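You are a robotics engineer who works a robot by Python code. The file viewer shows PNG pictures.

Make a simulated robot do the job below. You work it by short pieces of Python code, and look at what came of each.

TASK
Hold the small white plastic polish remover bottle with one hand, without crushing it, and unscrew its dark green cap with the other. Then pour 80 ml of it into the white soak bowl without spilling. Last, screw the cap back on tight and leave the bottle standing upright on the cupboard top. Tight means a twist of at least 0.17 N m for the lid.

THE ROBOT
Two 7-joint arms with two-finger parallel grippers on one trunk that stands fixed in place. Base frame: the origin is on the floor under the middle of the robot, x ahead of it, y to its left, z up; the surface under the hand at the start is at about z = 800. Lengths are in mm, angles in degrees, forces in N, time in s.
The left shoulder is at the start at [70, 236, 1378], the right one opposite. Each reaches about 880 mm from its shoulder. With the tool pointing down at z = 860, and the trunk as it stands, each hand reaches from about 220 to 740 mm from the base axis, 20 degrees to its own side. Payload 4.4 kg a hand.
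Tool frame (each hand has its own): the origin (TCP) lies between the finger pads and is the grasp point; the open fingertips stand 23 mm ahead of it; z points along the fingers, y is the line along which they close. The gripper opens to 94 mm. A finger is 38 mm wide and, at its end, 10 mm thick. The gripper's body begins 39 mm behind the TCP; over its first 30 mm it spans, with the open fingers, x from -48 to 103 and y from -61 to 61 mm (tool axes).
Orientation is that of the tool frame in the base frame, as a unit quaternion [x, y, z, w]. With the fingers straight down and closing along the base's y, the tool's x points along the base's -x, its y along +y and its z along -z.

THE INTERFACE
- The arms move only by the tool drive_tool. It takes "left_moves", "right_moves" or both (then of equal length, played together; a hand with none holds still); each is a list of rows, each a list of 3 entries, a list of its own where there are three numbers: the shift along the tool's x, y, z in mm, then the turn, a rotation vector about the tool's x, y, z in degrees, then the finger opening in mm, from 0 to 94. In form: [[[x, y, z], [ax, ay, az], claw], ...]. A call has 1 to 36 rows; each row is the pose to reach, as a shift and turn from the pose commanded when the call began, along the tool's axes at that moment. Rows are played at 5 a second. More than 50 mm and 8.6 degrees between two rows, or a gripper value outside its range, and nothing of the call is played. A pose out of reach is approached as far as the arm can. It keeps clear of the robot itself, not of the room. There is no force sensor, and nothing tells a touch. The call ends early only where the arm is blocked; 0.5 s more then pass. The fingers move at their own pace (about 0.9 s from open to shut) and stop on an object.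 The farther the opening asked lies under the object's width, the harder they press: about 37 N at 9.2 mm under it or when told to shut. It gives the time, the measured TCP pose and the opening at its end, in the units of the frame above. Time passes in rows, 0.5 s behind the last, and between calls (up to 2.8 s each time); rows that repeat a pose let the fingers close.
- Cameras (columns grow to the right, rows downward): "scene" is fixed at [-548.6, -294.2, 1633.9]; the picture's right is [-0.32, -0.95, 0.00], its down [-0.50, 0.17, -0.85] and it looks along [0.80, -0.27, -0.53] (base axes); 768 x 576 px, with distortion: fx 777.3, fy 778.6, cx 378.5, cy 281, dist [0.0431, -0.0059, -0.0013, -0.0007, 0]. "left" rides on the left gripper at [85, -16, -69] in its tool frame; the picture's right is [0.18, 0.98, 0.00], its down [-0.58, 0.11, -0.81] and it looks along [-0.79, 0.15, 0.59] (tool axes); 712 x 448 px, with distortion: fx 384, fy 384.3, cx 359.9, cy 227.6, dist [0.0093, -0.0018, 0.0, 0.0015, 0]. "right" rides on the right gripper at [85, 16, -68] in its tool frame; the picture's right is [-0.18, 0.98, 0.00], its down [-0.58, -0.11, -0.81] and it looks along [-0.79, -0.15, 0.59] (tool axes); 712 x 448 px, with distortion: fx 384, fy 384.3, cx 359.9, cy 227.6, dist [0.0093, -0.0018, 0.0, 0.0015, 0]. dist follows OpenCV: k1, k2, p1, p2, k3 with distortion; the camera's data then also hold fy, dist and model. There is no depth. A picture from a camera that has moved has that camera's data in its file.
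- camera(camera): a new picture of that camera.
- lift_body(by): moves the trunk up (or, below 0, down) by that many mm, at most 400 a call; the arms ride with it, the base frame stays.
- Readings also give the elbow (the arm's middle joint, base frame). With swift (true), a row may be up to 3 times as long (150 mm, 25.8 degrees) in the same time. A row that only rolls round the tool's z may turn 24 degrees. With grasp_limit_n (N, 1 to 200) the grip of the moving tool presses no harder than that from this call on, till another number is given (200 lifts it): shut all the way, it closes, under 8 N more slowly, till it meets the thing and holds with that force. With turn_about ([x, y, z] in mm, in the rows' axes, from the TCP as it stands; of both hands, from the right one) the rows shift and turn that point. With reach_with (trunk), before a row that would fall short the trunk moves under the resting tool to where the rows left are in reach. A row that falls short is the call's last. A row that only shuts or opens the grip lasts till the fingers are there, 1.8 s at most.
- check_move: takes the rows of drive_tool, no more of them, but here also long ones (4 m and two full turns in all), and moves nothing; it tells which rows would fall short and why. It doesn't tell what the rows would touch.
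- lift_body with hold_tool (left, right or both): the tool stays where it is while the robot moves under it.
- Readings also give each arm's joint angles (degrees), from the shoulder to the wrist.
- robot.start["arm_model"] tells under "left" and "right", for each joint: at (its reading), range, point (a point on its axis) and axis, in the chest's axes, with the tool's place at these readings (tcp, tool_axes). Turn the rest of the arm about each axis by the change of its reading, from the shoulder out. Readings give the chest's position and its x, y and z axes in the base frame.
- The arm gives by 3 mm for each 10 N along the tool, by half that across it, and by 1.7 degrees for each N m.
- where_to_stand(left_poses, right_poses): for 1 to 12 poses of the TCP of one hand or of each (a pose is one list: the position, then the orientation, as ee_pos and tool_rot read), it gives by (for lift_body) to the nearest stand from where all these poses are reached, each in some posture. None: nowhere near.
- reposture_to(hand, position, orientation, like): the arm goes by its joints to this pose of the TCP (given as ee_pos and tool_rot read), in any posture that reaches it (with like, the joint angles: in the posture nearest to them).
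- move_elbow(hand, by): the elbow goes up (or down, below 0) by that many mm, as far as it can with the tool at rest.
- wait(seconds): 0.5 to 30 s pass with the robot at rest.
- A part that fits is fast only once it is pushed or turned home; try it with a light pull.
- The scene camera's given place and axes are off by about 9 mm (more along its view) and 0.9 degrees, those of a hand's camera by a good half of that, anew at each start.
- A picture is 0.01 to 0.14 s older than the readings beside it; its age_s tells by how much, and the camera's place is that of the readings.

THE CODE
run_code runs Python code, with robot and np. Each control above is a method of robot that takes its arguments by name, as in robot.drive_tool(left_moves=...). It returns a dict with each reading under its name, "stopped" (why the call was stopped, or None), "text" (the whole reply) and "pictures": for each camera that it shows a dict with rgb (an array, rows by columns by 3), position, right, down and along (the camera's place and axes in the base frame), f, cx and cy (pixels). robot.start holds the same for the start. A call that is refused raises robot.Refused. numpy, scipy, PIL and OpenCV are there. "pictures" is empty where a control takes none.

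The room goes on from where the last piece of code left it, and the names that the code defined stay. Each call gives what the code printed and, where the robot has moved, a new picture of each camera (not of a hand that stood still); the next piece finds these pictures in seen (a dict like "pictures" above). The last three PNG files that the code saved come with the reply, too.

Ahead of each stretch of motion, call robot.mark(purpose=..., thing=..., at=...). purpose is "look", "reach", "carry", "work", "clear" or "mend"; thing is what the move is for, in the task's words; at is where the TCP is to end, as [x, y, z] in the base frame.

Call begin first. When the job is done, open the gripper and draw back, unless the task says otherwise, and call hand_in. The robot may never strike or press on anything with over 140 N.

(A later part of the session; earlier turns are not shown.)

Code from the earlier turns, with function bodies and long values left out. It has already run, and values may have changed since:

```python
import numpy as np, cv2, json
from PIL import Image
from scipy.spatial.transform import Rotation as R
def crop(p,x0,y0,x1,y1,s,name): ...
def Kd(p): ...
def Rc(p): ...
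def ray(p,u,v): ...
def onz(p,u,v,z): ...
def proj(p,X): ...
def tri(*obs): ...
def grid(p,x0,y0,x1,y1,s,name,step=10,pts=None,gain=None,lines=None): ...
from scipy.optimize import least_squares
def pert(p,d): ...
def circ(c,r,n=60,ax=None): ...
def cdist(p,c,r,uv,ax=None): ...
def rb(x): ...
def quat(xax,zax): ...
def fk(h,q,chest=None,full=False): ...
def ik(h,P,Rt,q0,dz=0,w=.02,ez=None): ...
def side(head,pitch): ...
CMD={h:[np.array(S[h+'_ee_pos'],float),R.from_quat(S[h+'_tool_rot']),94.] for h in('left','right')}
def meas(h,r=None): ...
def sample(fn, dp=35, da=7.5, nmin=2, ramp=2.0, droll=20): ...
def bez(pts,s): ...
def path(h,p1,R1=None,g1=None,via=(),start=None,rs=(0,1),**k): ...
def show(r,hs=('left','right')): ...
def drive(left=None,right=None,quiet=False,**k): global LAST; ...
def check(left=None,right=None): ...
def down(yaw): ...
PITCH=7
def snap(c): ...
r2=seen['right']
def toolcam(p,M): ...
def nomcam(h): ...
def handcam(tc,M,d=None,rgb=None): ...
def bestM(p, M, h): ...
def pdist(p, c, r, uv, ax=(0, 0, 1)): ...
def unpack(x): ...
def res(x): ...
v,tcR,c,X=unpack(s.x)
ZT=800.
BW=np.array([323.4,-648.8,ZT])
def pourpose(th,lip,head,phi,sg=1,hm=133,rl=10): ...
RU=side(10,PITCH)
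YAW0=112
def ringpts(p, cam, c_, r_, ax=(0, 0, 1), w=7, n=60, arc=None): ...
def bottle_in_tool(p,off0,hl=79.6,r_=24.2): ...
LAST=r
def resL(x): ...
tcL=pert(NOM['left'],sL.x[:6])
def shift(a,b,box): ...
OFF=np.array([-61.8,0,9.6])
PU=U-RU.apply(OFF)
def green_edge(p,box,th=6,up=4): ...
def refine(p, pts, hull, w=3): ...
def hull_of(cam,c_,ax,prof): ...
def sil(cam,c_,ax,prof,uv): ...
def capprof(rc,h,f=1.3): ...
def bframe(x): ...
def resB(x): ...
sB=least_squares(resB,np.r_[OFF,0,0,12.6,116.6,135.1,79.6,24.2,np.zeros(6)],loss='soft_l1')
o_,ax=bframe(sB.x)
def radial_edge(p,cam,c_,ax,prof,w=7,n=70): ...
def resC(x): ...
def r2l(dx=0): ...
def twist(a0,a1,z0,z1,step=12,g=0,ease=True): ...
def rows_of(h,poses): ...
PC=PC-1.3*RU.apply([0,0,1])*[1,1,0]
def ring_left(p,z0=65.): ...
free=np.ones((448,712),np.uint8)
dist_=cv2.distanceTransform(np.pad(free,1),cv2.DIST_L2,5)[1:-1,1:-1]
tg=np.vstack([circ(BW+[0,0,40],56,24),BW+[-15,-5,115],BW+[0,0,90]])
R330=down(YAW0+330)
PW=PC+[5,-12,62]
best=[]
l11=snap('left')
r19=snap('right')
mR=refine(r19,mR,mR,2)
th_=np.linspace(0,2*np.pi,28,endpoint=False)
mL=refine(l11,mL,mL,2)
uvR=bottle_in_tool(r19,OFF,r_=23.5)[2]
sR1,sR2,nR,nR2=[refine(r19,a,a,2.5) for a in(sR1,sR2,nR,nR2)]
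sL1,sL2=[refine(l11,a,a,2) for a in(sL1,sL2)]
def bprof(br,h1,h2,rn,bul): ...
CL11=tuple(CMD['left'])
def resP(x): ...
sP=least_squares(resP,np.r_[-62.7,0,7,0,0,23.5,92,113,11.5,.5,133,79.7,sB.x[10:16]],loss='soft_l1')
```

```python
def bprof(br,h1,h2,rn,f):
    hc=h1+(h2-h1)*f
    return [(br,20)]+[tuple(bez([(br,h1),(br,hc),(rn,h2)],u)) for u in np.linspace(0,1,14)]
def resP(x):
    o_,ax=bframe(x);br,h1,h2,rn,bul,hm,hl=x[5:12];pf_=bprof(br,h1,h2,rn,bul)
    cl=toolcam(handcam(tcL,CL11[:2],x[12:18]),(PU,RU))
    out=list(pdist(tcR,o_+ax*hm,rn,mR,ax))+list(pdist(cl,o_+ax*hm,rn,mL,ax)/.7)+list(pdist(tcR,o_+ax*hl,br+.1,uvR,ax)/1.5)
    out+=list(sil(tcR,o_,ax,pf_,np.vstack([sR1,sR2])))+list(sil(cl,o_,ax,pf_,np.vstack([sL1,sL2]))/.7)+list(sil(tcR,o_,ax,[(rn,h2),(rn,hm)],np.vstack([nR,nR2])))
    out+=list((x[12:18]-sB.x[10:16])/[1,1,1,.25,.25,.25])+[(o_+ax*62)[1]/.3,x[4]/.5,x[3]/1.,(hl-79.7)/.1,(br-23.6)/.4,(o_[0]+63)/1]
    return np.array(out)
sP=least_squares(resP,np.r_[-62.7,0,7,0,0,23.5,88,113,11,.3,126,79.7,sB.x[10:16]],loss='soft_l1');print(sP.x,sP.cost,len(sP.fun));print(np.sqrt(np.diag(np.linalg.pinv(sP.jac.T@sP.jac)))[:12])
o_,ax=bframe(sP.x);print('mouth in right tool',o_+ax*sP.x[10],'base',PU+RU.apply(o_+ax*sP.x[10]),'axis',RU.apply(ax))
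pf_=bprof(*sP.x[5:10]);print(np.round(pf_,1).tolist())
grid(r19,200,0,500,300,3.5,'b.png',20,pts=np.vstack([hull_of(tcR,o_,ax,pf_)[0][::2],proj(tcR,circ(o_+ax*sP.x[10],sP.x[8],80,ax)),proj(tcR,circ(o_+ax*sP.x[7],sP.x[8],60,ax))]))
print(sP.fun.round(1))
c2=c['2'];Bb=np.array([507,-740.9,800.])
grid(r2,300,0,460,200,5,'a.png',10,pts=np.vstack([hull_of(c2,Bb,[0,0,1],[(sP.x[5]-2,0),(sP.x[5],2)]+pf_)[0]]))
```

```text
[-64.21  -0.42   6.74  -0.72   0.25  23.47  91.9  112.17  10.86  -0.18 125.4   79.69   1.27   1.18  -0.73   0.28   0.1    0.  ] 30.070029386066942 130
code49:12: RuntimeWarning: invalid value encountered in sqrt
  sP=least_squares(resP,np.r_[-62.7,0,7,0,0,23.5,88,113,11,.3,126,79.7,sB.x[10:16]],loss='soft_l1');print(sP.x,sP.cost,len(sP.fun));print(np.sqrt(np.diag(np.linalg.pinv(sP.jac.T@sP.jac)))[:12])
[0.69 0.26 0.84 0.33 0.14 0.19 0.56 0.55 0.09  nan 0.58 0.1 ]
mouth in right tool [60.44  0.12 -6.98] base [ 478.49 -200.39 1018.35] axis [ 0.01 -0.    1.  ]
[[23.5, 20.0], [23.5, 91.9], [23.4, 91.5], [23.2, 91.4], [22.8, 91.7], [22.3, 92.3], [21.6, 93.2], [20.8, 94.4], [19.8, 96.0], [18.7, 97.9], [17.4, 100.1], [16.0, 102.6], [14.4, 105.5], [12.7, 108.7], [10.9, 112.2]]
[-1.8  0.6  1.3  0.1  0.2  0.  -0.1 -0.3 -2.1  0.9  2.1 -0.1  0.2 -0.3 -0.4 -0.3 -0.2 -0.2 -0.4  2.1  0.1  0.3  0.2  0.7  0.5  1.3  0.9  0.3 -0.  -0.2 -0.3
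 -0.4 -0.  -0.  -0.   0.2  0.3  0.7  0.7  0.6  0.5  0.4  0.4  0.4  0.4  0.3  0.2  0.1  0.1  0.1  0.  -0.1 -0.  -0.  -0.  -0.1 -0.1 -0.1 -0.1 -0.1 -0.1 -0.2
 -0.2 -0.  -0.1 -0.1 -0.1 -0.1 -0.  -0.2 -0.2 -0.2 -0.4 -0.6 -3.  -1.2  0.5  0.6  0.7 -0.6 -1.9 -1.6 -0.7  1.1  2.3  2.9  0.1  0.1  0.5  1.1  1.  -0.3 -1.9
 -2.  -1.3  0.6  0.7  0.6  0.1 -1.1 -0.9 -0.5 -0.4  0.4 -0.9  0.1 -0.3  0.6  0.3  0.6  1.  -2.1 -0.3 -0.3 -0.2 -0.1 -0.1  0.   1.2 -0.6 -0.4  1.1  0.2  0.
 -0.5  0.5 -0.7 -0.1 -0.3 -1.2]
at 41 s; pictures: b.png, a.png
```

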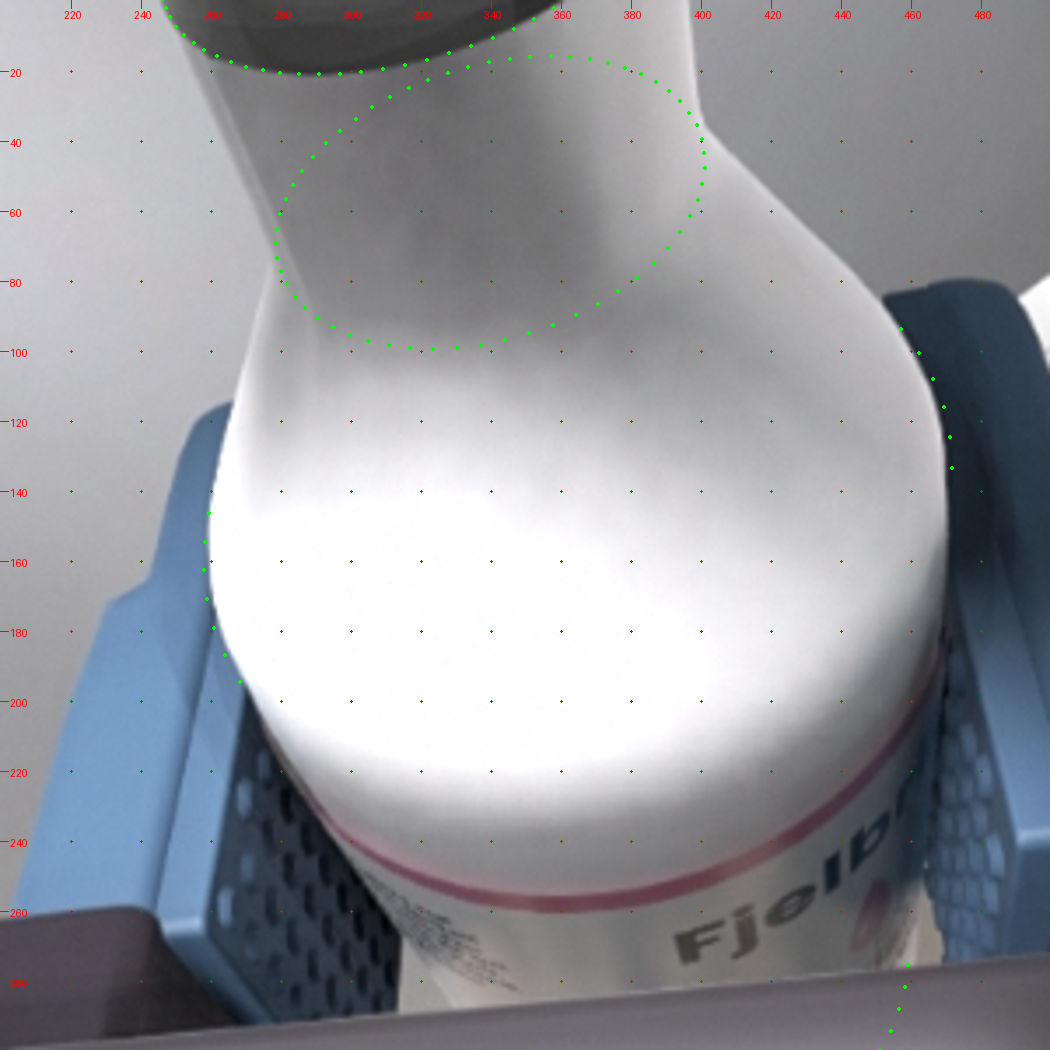

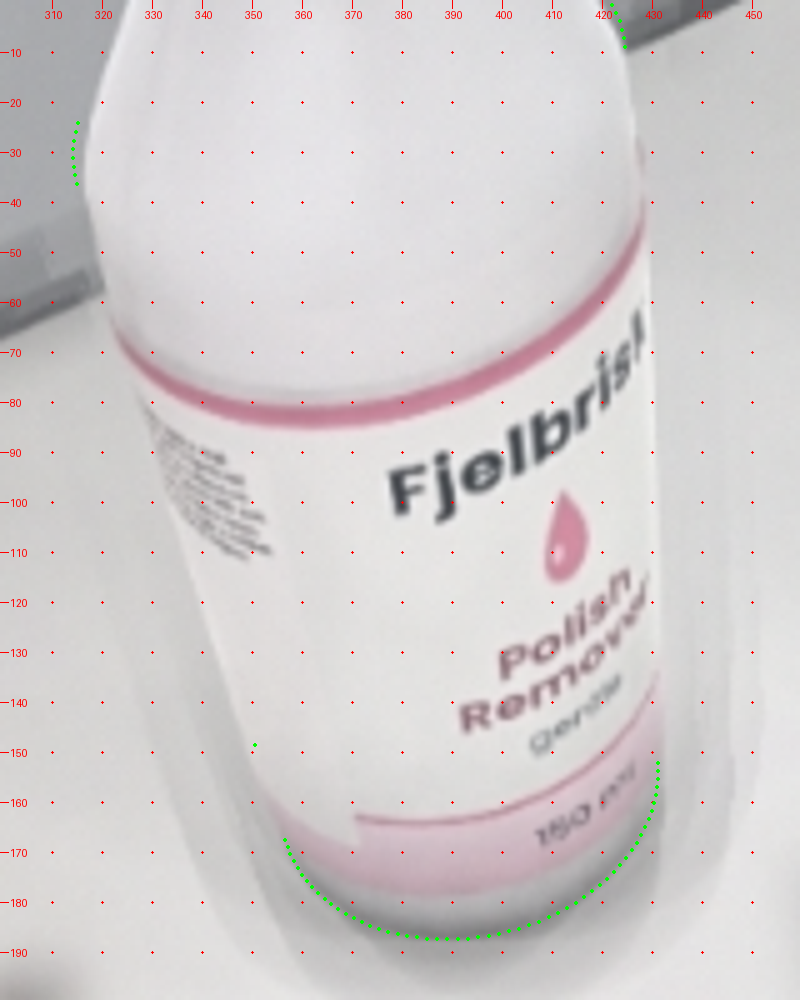

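```python
def vhold(th,ri=22.9,rn=10.3,h0=1.5,hm=125.5,head=0):
    hs=np.linspace(h0,hm,600);rr_=np.interp(hs,[h0,h0+2,87,91,95,112,hm],[ri-2,ri,ri,ri-.5,ri-2,rn,rn])
    t=np.radians(th);lev=hm*np.cos(t)-rn*np.sin(t)+head
    d=np.clip((hs*np.cos(t)-lev)/max(np.sin(t),1e-6)/rr_,-1,1)
    A=rr_**2*(np.arccos(d)-d*np.sqrt(1-d*d));return np.trapezoid(A,hs)/1000
for th in(1,30,40,45,50,55,60,62,64,66,68,70,72,74,76,78,80,82,84,86,88,90,92,95,100):print(th,round(vhold(th),1),round(vhold(th,head=1),1),round(vhold(th,ri=23.6,rn=10.9),1))
```

```text
1 170.9 170.9 182.0
30 168.9 169.3 179.7
40 167.9 168.4 178.5
45 166.9 167.6 177.1
50 164.7 165.8 174.5
55 161.4 162.8 170.6
60 156.6 158.4 165.2
62 154.2 156.1 162.4
64 151.3 153.5 159.2
66 148.0 150.4 155.4
68 144.0 146.6 150.9
70 139.2 142.1 145.5
72 133.3 136.6 138.9
74 125.8 129.7 130.6
76 116.4 120.8 120.3
78 105.6 110.2 108.8
80 94.0 98.8 96.8
82 82.1 87.0 84.4
84 70.1 74.9 72.1
86 58.3 63.0 59.9
88 46.8 51.3 48.1
90 35.8 40.1 36.9
92 25.7 29.6 26.5
95 12.8 16.0 13.3
100 3.0 4.3 3.2
at 41 s; pictures: none, as the robot has not moved
```

```python
OB=np.array([-64.0,-0.3,6.8]);AB=ax.copy();HM=125.5;RN=10.6
def box(xs,ys,zs,n=6):
    g=np.meshgrid(np.linspace(*xs,n),np.linspace(*ys,n),np.linspace(*zs,n));return np.c_[[a.ravel() for a in g]].T
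HAND=np.vstack([box((-19,19),(-38,38),(-28,23),8),box((-20,20),(-43,43),(-39,-28)),box((-27,27),(-47,47),(-58,-39)),box((-48,30),(-45,45),(-110,-55)),box((72,110),(-4,28),(-92,-58))]
   +[circ(OB+AB*h,r_,24,AB) for r_,h in((23.6,0),(23.6,30),(23.6,60),(23.6,90),(17,101),(11,112),(11,125.5))]+[circ([0,0,z],52,16) for z in(-162,)]+[circ([0,0,-200],20,8)])
def clear(p,Rr):
    P=p+Rr.apply(HAND);h=P[:,2]-ZT;d=np.hypot(*(P[:,:2]-BW[:2]).T)
    cb=np.hypot(np.clip(d-56,0,None),np.clip(h-41,0,None));g=np.hypot(*(P[:,:2]-[347,-832]).T)-38
    return np.array([h.min(),cb.min(),g.min()])
HP=-55;PHI=10
aP=np.radians(HP-PHI);AXP=np.array([np.cos(aP),np.sin(aP),0]);DP=np.array([-AXP[1],AXP[0],0])
def upright(head):
    R0=side(head,PITCH);a=R0.apply(AB);w=np.cross(a,[0,0,1]);return R.from_rotvec(w)*R0
def tiltpose(th,lip,head=HP):
    R0=upright(head);Q=R.from_rotvec(-AXP*np.radians(th));off=R0.apply(OB)+[0,0,HM]+RN*DP
    return lip-Q.apply(off),Q*R0
for th in(30,40,45,50,55,60,65,70,75,80,85,90,95):
    for lh in range(60,200):
        p,Rr=tiltpose(th,BW-12*DP+[0,0,lh]);c_=clear(p,Rr)
        if c_[0]>14 and c_[1]>8:break
    print(th,lh,c_,p)
```

```text
30 159 [ 43.87   8.16 107.51] [ 276.61 -670.88  911.34]
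40 132 [ 27.58   8.13 107.74] [ 269.66 -674.13  891.97]
45 129 [ 31.15   8.05 107.78] [ 266.66 -675.52  893.25]
50 126 [ 35.46   8.73 107.76] [ 264.01 -676.76  894.81]
55 118 [ 35.47   8.52 107.68] [ 261.73 -677.82  891.6 ]
60 110 [ 36.1    8.18 107.55] [ 259.84 -678.7   888.6 ]
65 103 [ 38.29   8.08 107.38] [ 258.35 -679.4   886.75]
70 98 [ 41.     8.76 107.19] [ 257.28 -679.9   887.03]
75 93 [ 42.27   8.75 106.99] [ 256.62 -680.21  887.4 ]
80 88 [ 43.74   8.14 106.81] [ 256.39 -680.31  887.81]
85 84 [ 46.55   8.03 106.68] [ 256.59 -680.22  889.21]
90 80 [ 48.76   8.63 106.62] [ 257.22 -679.93  890.58]
95 75 [ 47.8    8.76 106.66] [ 258.26 -679.44  890.87]
at 41 s; pictures: none, as the robot has not moved
```

```python
def liph(th): return float(np.interp(th,[30,40,45,50,55,60,65,70,75,80,85,90,95,105],[160,140,133,127,119,111,104,99,94,89,85,81,76,70]))
LIPXY=BW-12*DP
def pp(th): return (*tiltpose(th,LIPXY+[0,0,liph(th)]),0)
def sm(u): u=np.clip(u,0,1);return u*u*(3-2*u)
def topour(s,th1=50):
    p1=pp(th1)[0];p=bez([PU,PU+[-25,-170,0],p1+[50,70,75],p1],s)
    hd=10+(HP-10)*np.clip(s/.75,0,1);th=th1*np.clip((s-.5)/.5,0,1)**1.3
    R0=side(hd,PITCH);w=np.cross(R0.apply(AB),[0,0,1])*min(1,s*3)
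    return p,R.from_rotvec(-AXP*np.radians(th))*R.from_rotvec(w)*R0,0
PT=sample(topour,dp=32,da=6,ramp=3)
for p,Rr,g in PT:
    a=Rr.apply(AB);m=p+Rr.apply(OB+AB*HM);print(p.round(0),round(np.degrees(np.arccos(min(1,a[2]))),1),'mouth-bowl',(m-BW).round(0),clear(p,Rr).round(0))
check(right=PT+[pp(t) for t in range(55,100,5)])
RW=R330*R.from_rotvec(np.radians([-20,-16,0]))
PLW=path('left',PW,RW,0,da=6);check(left=PLW);print(len(PLW))
```

```text
[ 477. -208.  958.] 0.7 mouth-bowl [154. 441. 219.] [ 93. 334. 511.]
[ 474. -225.  958.] 0.7 mouth-bowl [151. 424. 219.] [ 93. 324. 501.]
[ 468. -251.  958.] 0.5 mouth-bowl [145. 397. 219.] [ 93. 306. 488.]
[ 459. -282.  958.] 0.4 mouth-bowl [136. 366. 219.] [ 94. 285. 471.]
[ 450. -313.  958.] 0.3 mouth-bowl [126. 336. 219.] [ 94. 261. 444.]
[ 439. -343.  958.] 0.2 mouth-bowl [115. 306. 220.] [ 94. 236. 416.]
[ 427. -372.  958.] 0.0 mouth-bowl [104. 277. 219.] [ 94. 211. 388.]
[ 415. -402.  958.] 0.0 mouth-bowl [ 91. 247. 219.] [ 94. 188. 356.]
[ 402. -431.  957.] 0.0 mouth-bowl [ 78. 218. 218.] [ 93. 161. 323.]
[ 388. -460.  956.] 0.0 mouth-bowl [ 65. 189. 217.] [ 91. 131. 292.]
[ 374. -488.  954.] 0.9 mouth-bowl [ 52. 161. 215.] [ 89. 101. 262.]
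[ 360. -516.  951.] 4.4 mouth-bowl [ 41. 135. 212.] [ 85.  73. 234.]
[ 347. -541.  948.] 8.4 mouth-bowl [ 31. 112. 209.] [ 81.  52. 210.]
[ 334. -564.  944.] 12.8 mouth-bowl [ 23.  91. 204.] [ 76.  40. 189.]
[ 322. -584.  940.] 17.2 mouth-bowl [ 15.  73. 199.] [ 72.  31. 172.]
[ 311. -604.  935.] 22.3 mouth-bowl [  8.  55. 192.] [ 67.  26. 157.]
[ 298. -625.  928.] 28.3 mouth-bowl [  1.  36. 182.] [ 60.  19. 141.]
[ 287. -643.  920.] 34.2 mouth-bowl [ -6.  21. 171.] [ 54.  13. 128.]
[ 277. -658.  912.] 40.2 mouth-bowl [-11.   8. 158.] [ 47.  15. 118.]
[ 270. -668.  904.] 45.3 mouth-bowl [-14.  -1. 147.] [ 42.  18. 112.]
[ 266. -674.  898.] 48.6 mouth-bowl [-16.  -6. 139.] [ 38.  12. 109.]
[ 264. -677.  896.] 50.0 mouth-bowl [-17.  -8. 135.] [ 36.  10. 108.]
every row is in reach
every row is in reach
7
at 41 s; pictures: scene
```

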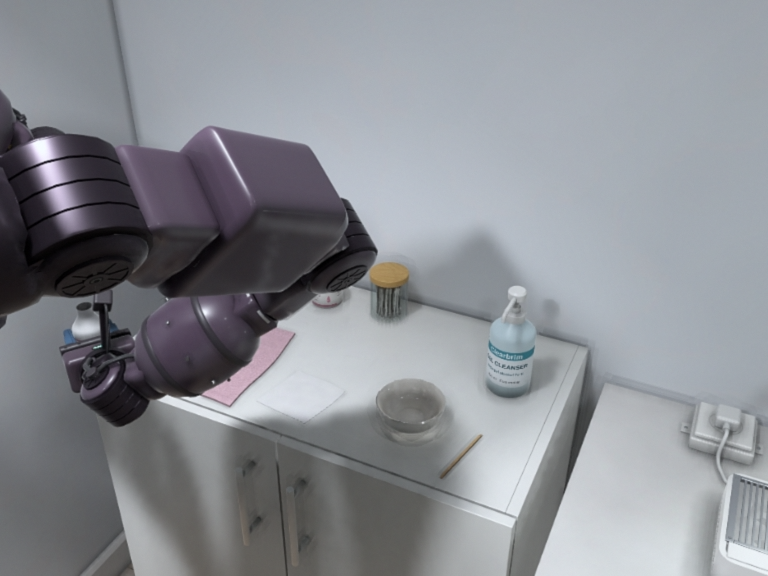

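```python
robot.mark(purpose='look',thing='white soak bowl',at=PW.round(0).tolist())
r=drive(left=PLW);lE=snap('left');sE=snap('scene')
robot.mark(purpose='carry',thing='polish remover bottle',at=PT[-1][0].round(0).tolist())
r=drive(right=PT)
PO=[]
def rec(th):
    d=dict(th=th,t=LAST['t'],r=snap('right'),l=snap('left'),s=snap('scene'),cmd=tuple(CMD['right']),M=meas('right'));PO.append(d)
    a=d['M'][1].apply(AB);print('tilt read',round(np.degrees(np.arccos(a[2])),2),'t',d['t'],'gap',LAST['right_finger_gap']);return d
d=rec(50)
cam=handcam(tcR,d['cmd'][:2])
grid(d['r'],0,0,356,300,3,'a.png',20,pts=np.vstack([proj(cam,circ(BW+[0,0,40.6],55.6,90)),proj(cam,circ(BW+[0,0,6.7],22.5,40))]))
im=np.hstack([np.array(grid(x,110,110,260,260,5,None,20)) for x in(lE,d['l'])]);Image.fromarray(im).save('b.png')
```

```text
t 44.0 stopped None chest [29.8, 0.7, 1349.8]
left [ 482.2 -213.4 1102. ] [0.737, 0.639, 0.01, 0.22] gap 26.3 q [67.0, 5.7, -66.2, 89.5, -133.0, 80.3, 172.3] elb [408.4, 181.3, 1209.4]
   err pos [-0.72  0.55  0.5 ] rot(tool) [0.08 0.17 0.17]
t 48.8 stopped None chest [29.0, -0.1, 1352.5]
right [ 264.8 -677.4  894.3] [0.77, -0.088, 0.347, 0.528] gap 45.2 q [17.0, 79.0, -92.2, 95.0, -17.2, -88.2, -68.7] elb [112.5, -601.9, 1262.0]
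   err pos [ 0.79 -0.64 -1.51] rot(tool) [0.11 0.19 0.42]
tilt read 49.54 t 48.8 gap 45.2
at 49 s; pictures: scene, right, left, a.png, b.png
```

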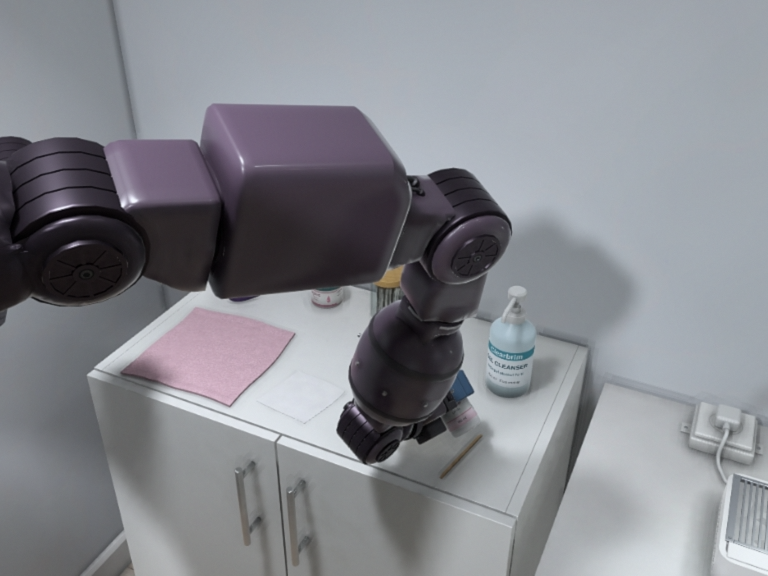

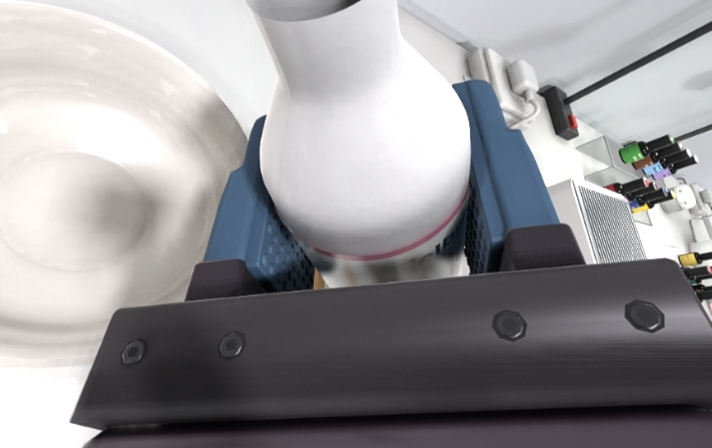

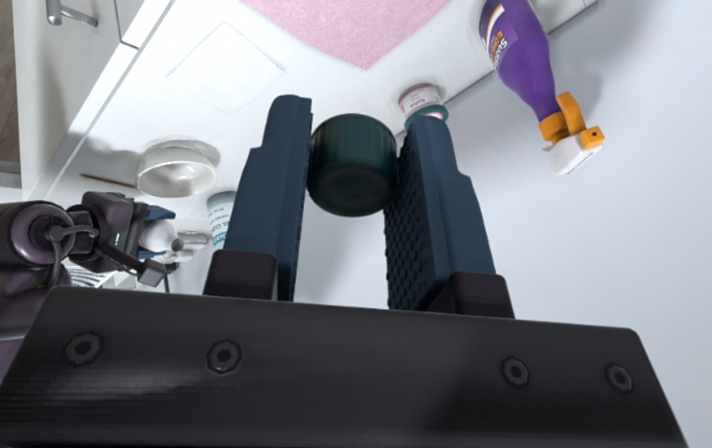

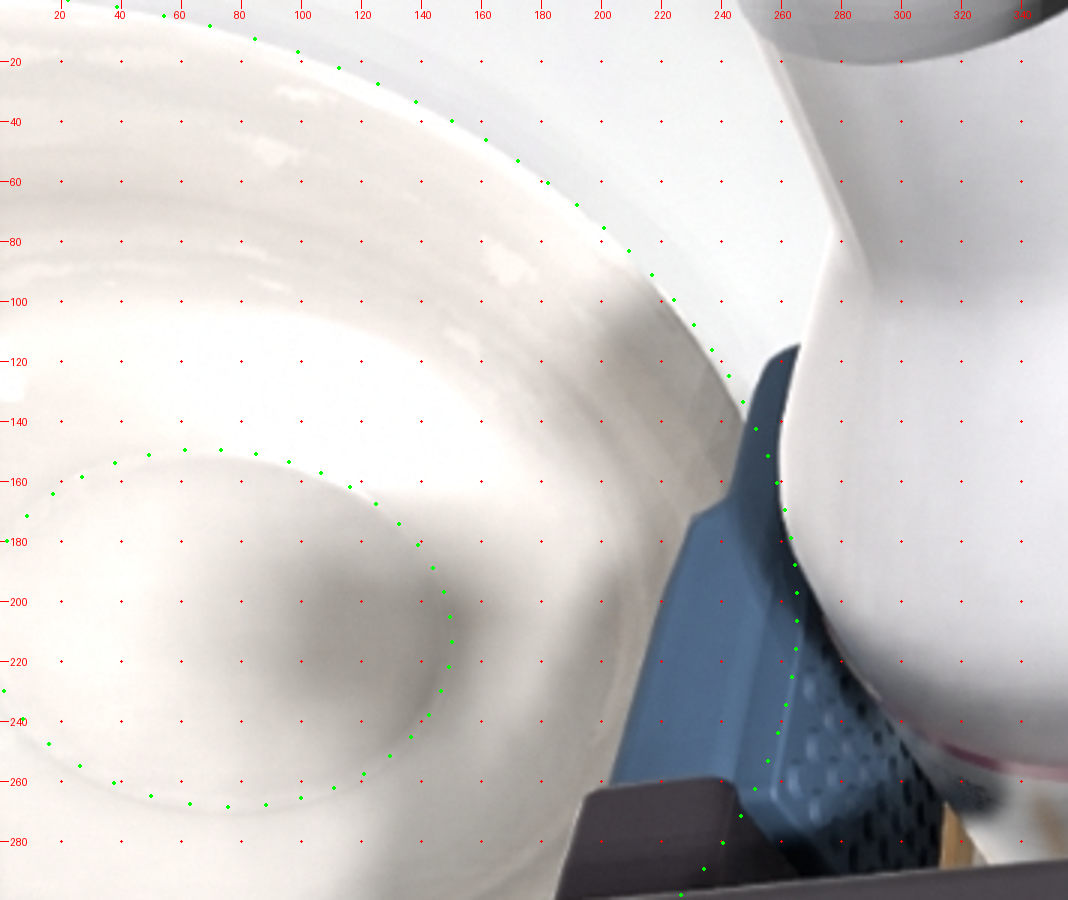

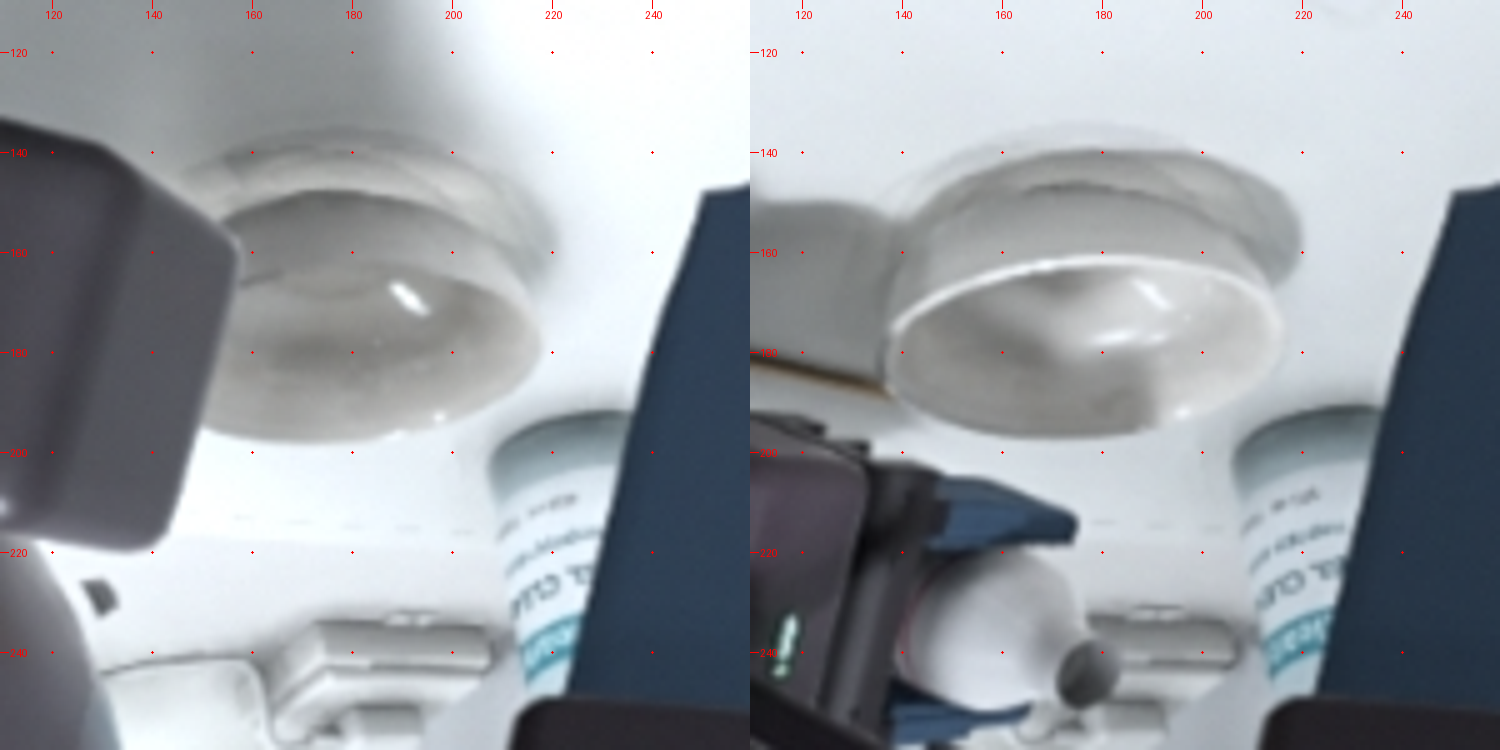

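```python
def view(d,name='a.png'):
    cam=handcam(tcR,d['cmd'][:2])
    a=grid(d['r'],0,0,320,300,3,None,20,pts=np.vstack([proj(cam,circ(BW+[0,0,40.6],55.6,60)),proj(cam,circ(BW+[0,0,6.7],22.5,20))]),gain=(90,255))
    b_=grid(d['l'],125,125,235,245,7.5,None,10,gain=(60,255))
    Image.fromarray(np.hstack([np.array(a),np.array(b_)])).save(name)
robot.mark(purpose='work',thing='polish remover into the white soak bowl',at=pp(85)[0].round(0).tolist())
r=drive(right=[pp(t) for t in(52,55,58,60.5,62.5,64.5,66,67)])
d=rec(67);view(d)
```

```text
t 50.6 stopped None chest [29.7, 0.3, 1350.8]
right [ 258.9 -680.1  886.8] [0.775, 0.007, 0.244, 0.583] gap 45.2 q [20.3, 77.7, -96.6, 93.7, -12.3, -89.5, -83.8] elb [125.6, -601.1, 1250.6]
   err pos [ 1.03 -0.48 -1.05] rot(tool) [0.07 0.17 0.15]
tilt read 66.82 t 50.6 gap 45.2
at 51 s; pictures: scene, right, a.png
```

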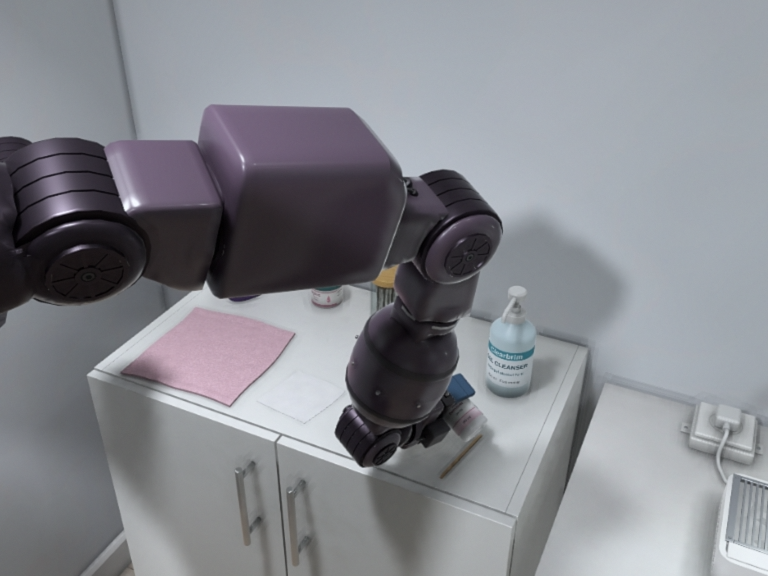

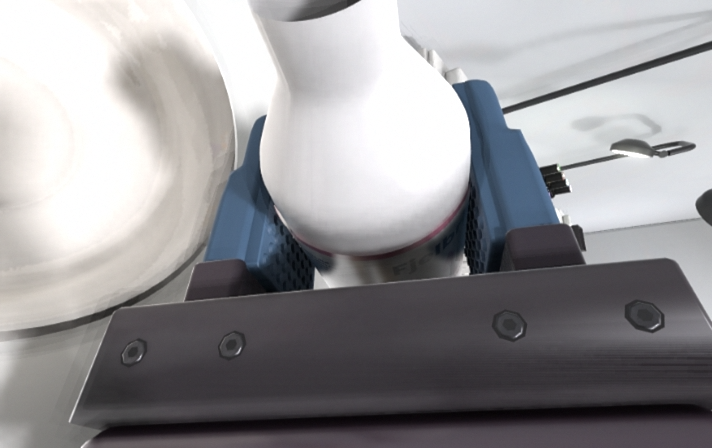

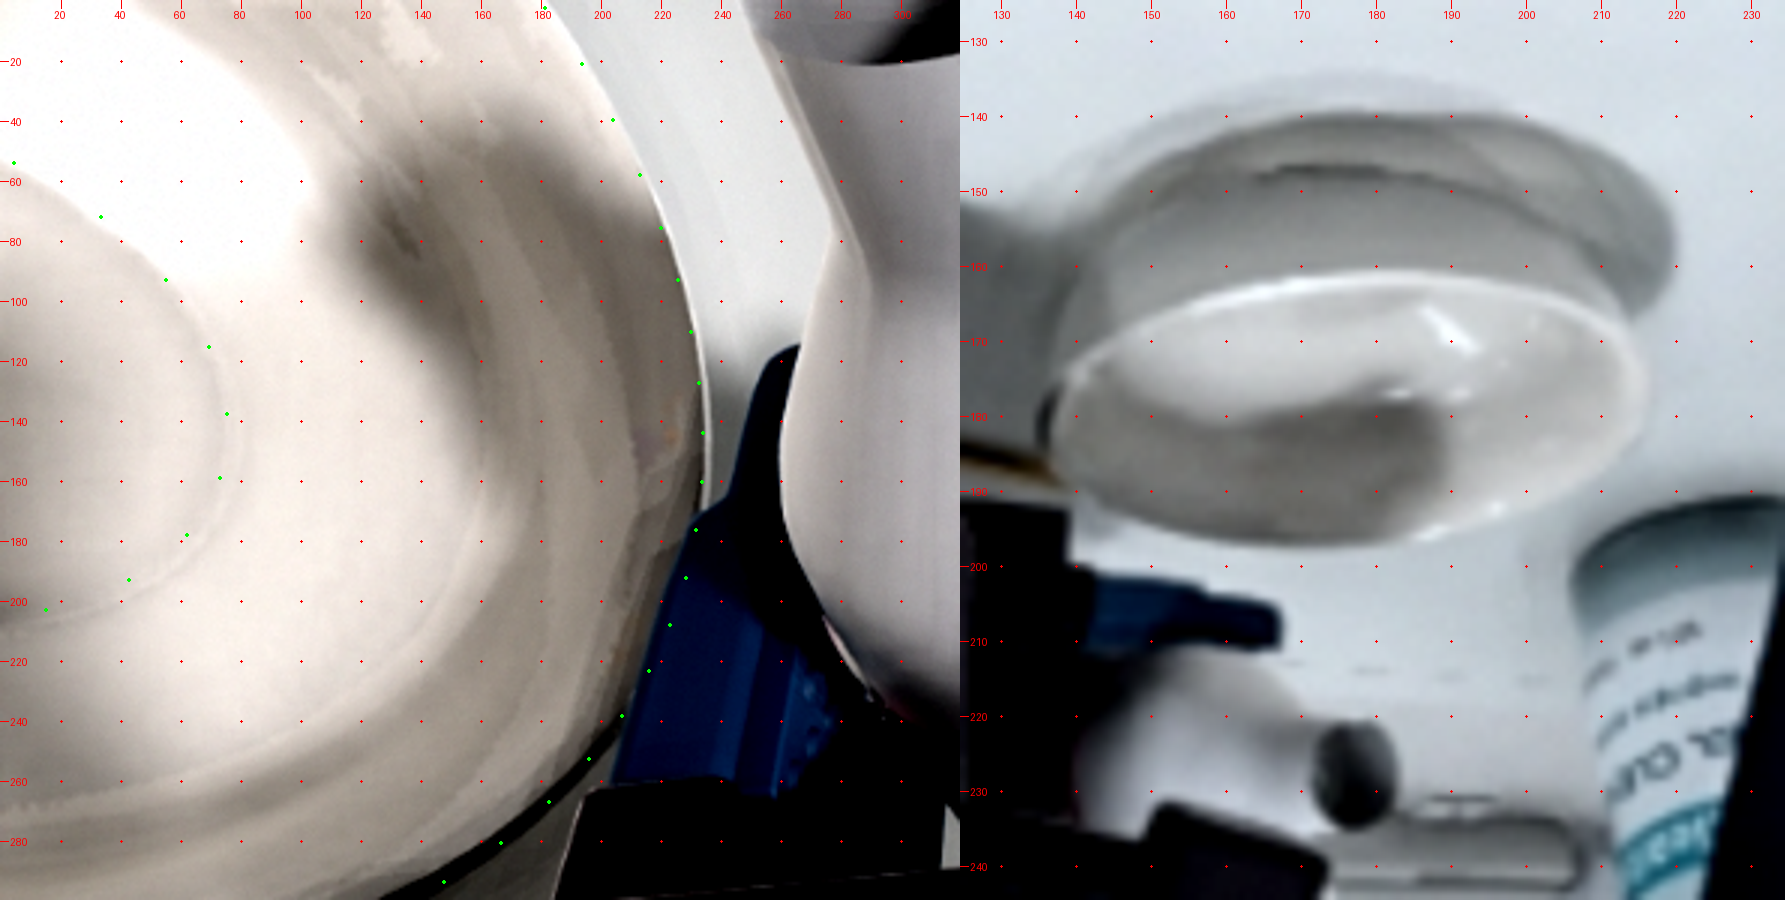

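```python
r=drive(right=[pp(t) for t in(68,69,70,71)])
d=rec(71);view(d)
```

```text
t 52.7 stopped None chest [29.3, 0.3, 1350.9]
right [ 257.5 -680.2  887.3] [0.774, 0.028, 0.22, 0.593] gap 45.2 q [20.8, 77.6, -97.1, 93.7, -11.3, -89.8, -87.5] elb [127.8, -598.8, 1252.7]
   err pos [ 0.39 -0.22 -0.8 ] rot(tool) [0.14 0.16 0.32]
tilt read 70.65 t 52.7 gap 45.2
at 53 s; pictures: scene, right, a.png
```

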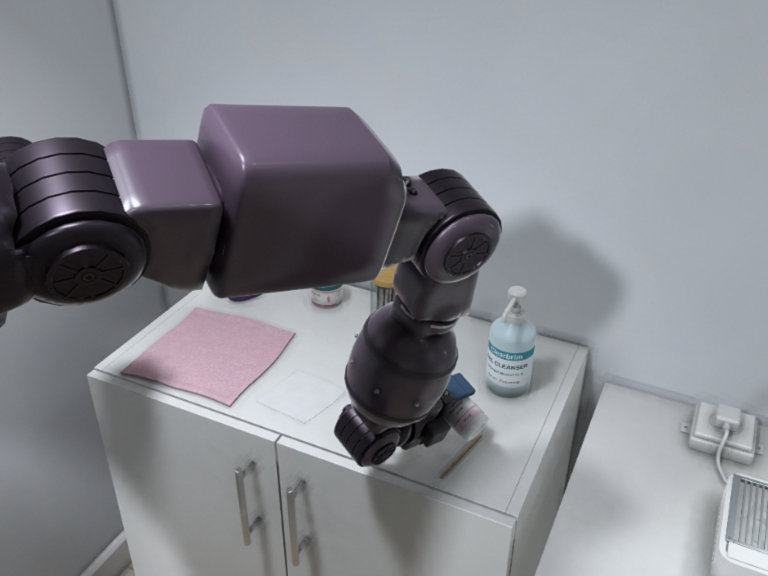

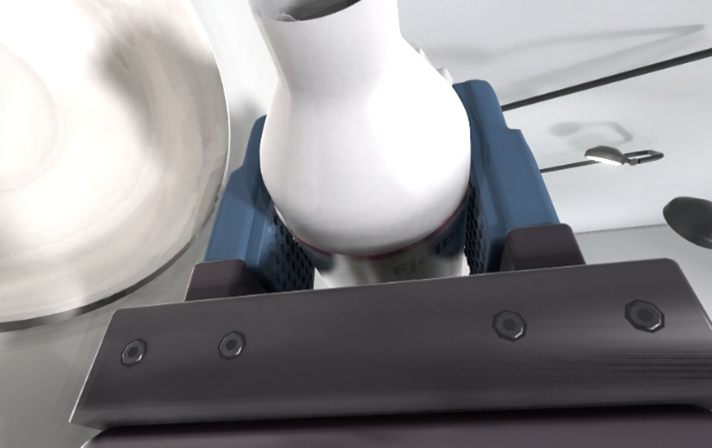

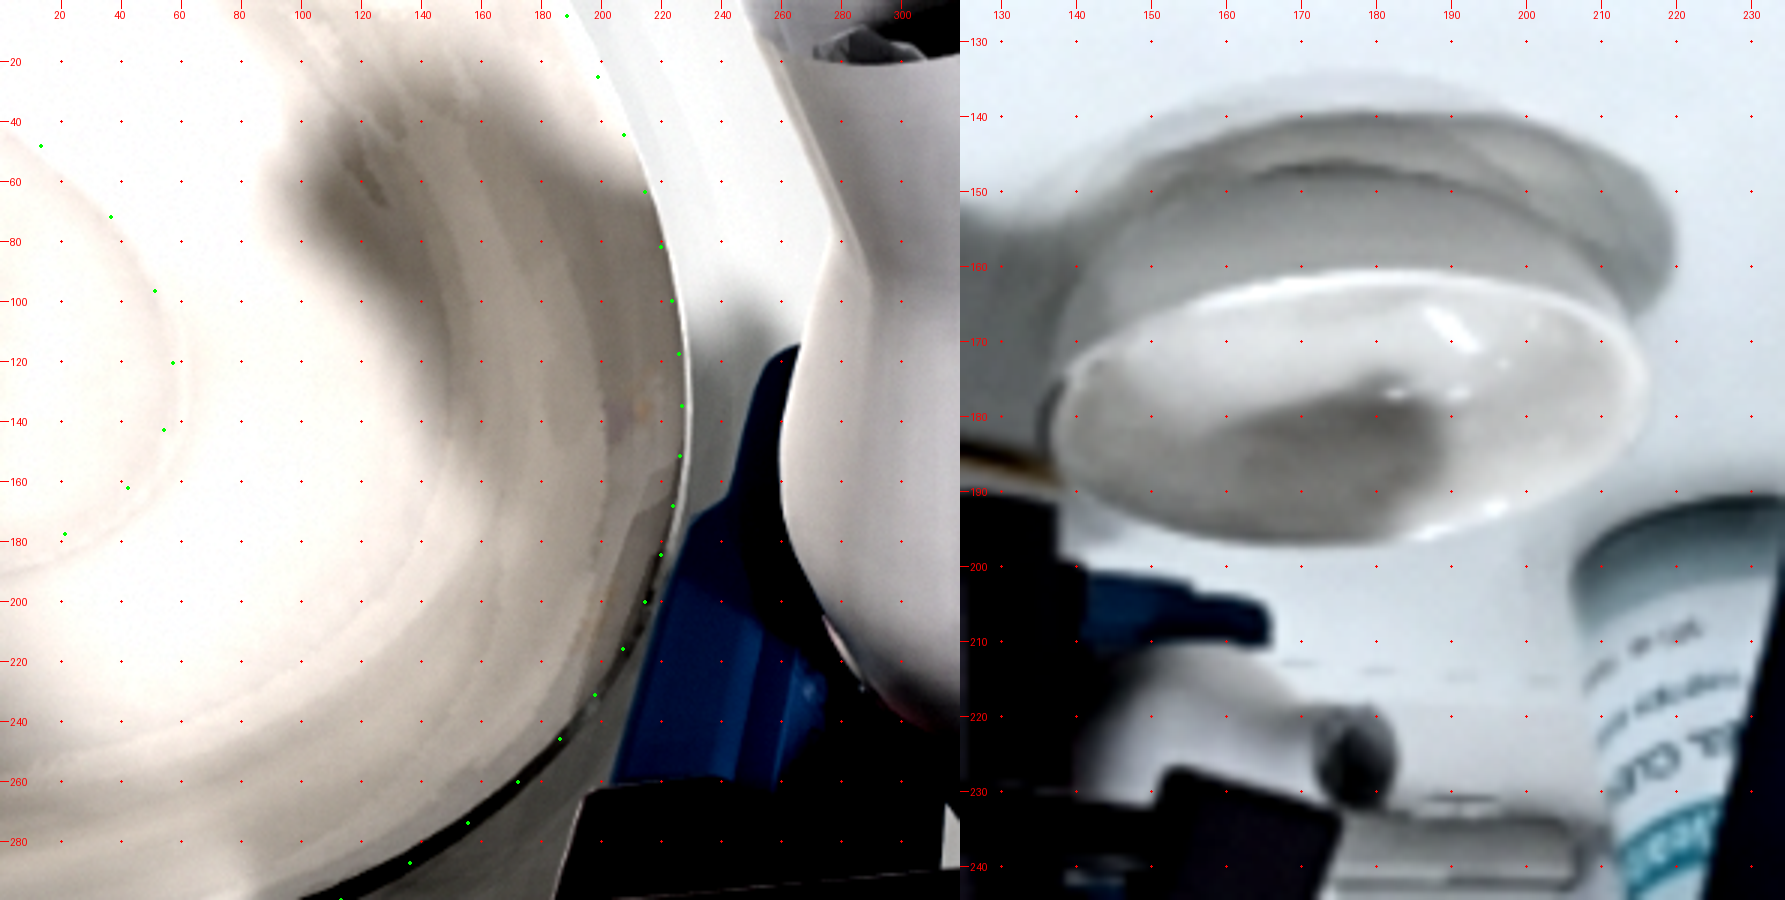

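```python
im=np.vstack([np.array(grid(x['r'],220,0,400,50,8,None,10)) for x in PO]);Image.fromarray(im).save('a.png')
im=np.hstack([np.array(grid(x['l'],155,160,200,255,11,None,10)) for x in PO]);Image.fromarray(im).save('b.png')
```

```text
at 53 s; pictures: a.png, b.png
```

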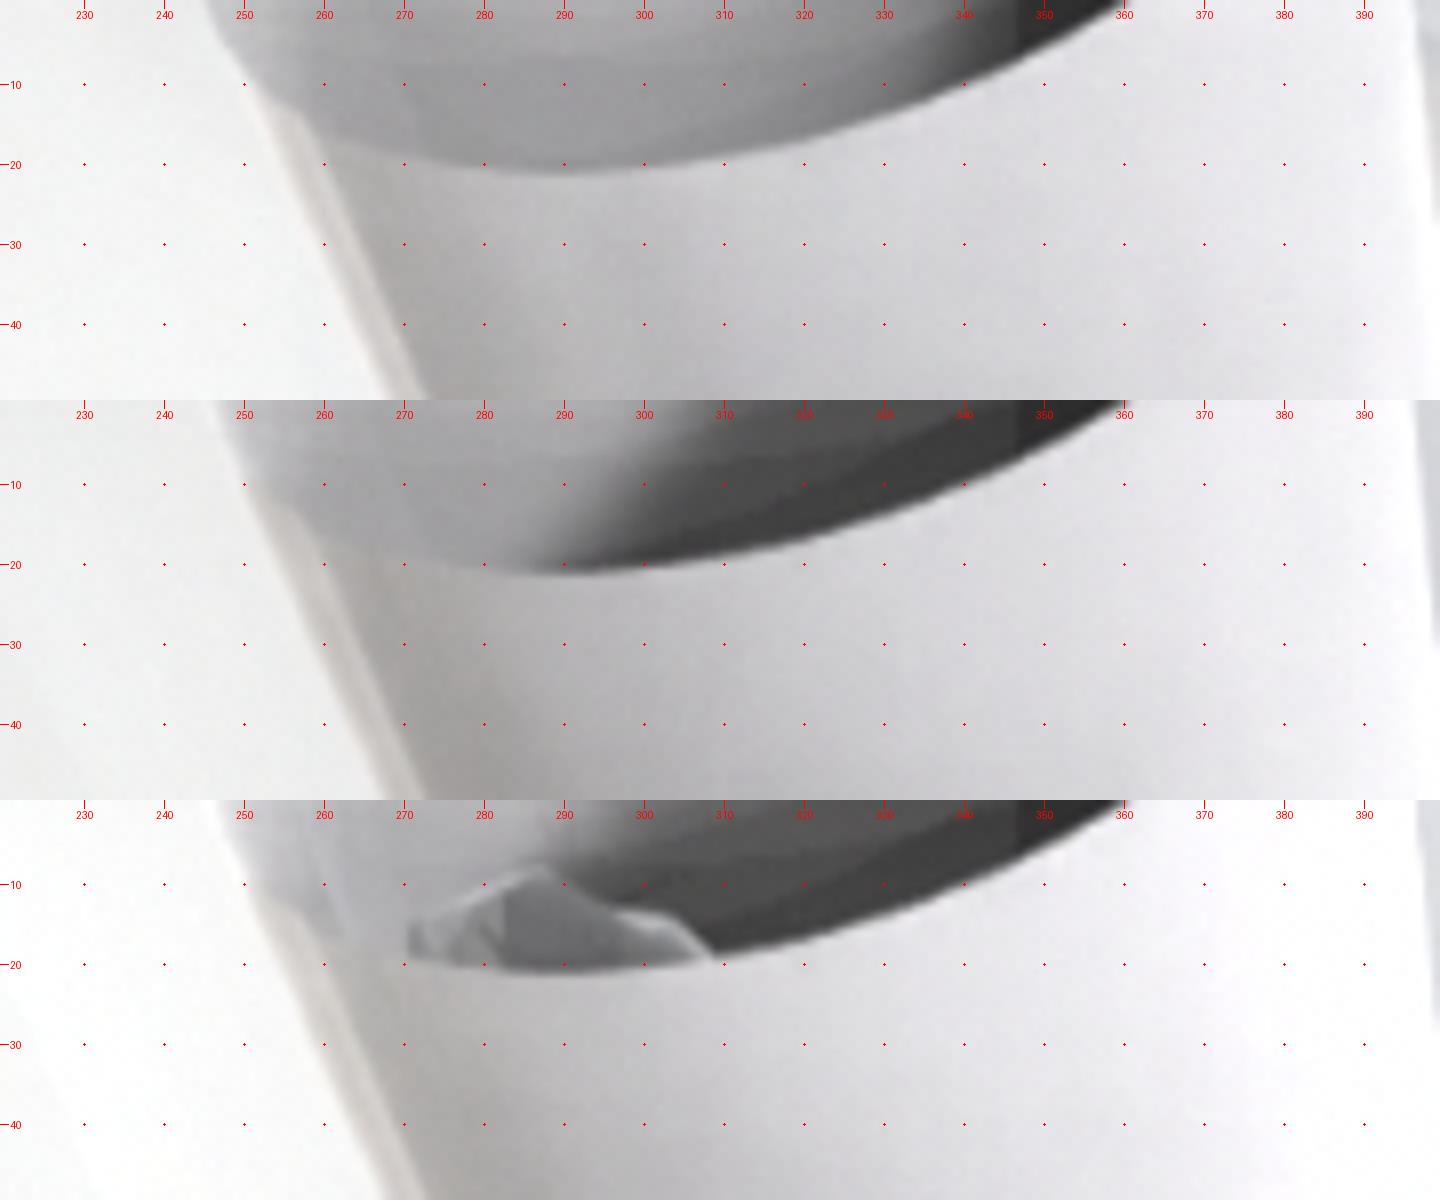

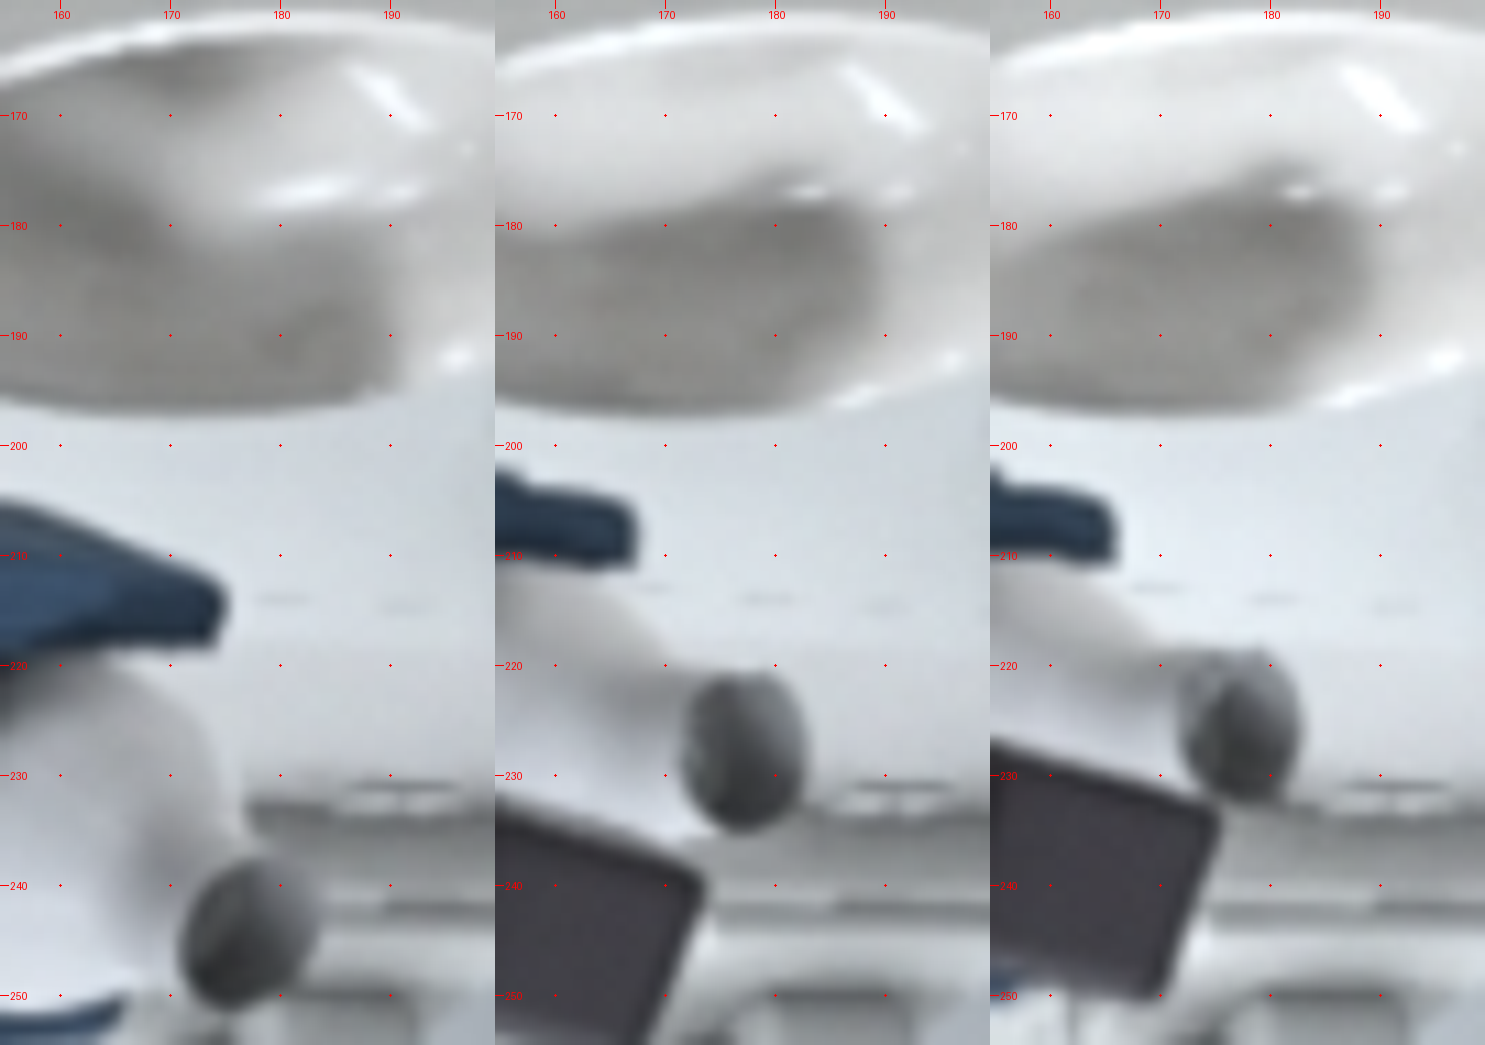

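```python
def neck_level(u,v,th):
    o,r_=ray(tcR,u,v);o=o-OB;op=o-AB*(o@AB);rp=r_-AB*(r_@AB)
    t=np.roots([rp@rp,2*op@rp,op@op-10.5**2]).real.max();Xp=o+t*r_+OB
    p,Rr,_=pp(th);W=p+Rr.apply(Xp);return round(float((Xp-OB)@AB),1),round(float(W[2]-ZT-liph(th)),1)
for uv in((258,5),(262,15),(271,14),(287,8),(296,13),(303,14),(308,19)):print(uv,neck_level(*uv,71),neck_level(*uv,67))
r=drive(right=[pp(t) for t in(71.7,72.4,73,73,73)])
d=rec(73);view(d)
im=np.vstack([np.array(grid(x['r'],180,0,380,60,8,None,10)) for x in PO[-2:]]);Image.fromarray(im).save('b.png')
```

```text
(258, 5) (122.3, -0.9) (122.3, -1.1)
(262, 15) (120.7, -1.4) (120.7, -1.7)
(271, 14) (119.0, -1.9) (119.0, -2.3)
(287, 8) (117.6, -1.0) (117.6, -1.6)
(296, 13) (115.9, -0.8) (115.9, -1.5)
(303, 14) (115.1, -0.3) (115.1, -1.1)
(308, 19) (113.8, -0.3) (113.8, -1.1)
t 54.6 stopped None chest [29.3, 0.3, 1350.9]
right [ 256.2 -681.   885.9] [0.774, 0.04, 0.207, 0.598] gap 45.2 q [21.0, 77.6, -97.4, 93.7, -10.7, -89.9, -89.4] elb [129.1, -597.8, 1253.5]
   err pos [-0.63 -0.89 -2.34] rot(tool) [0.25 0.16 0.2 ]
tilt read 72.75 t 54.6 gap 45.2
at 55 s; pictures: scene, a.png, b.png
```

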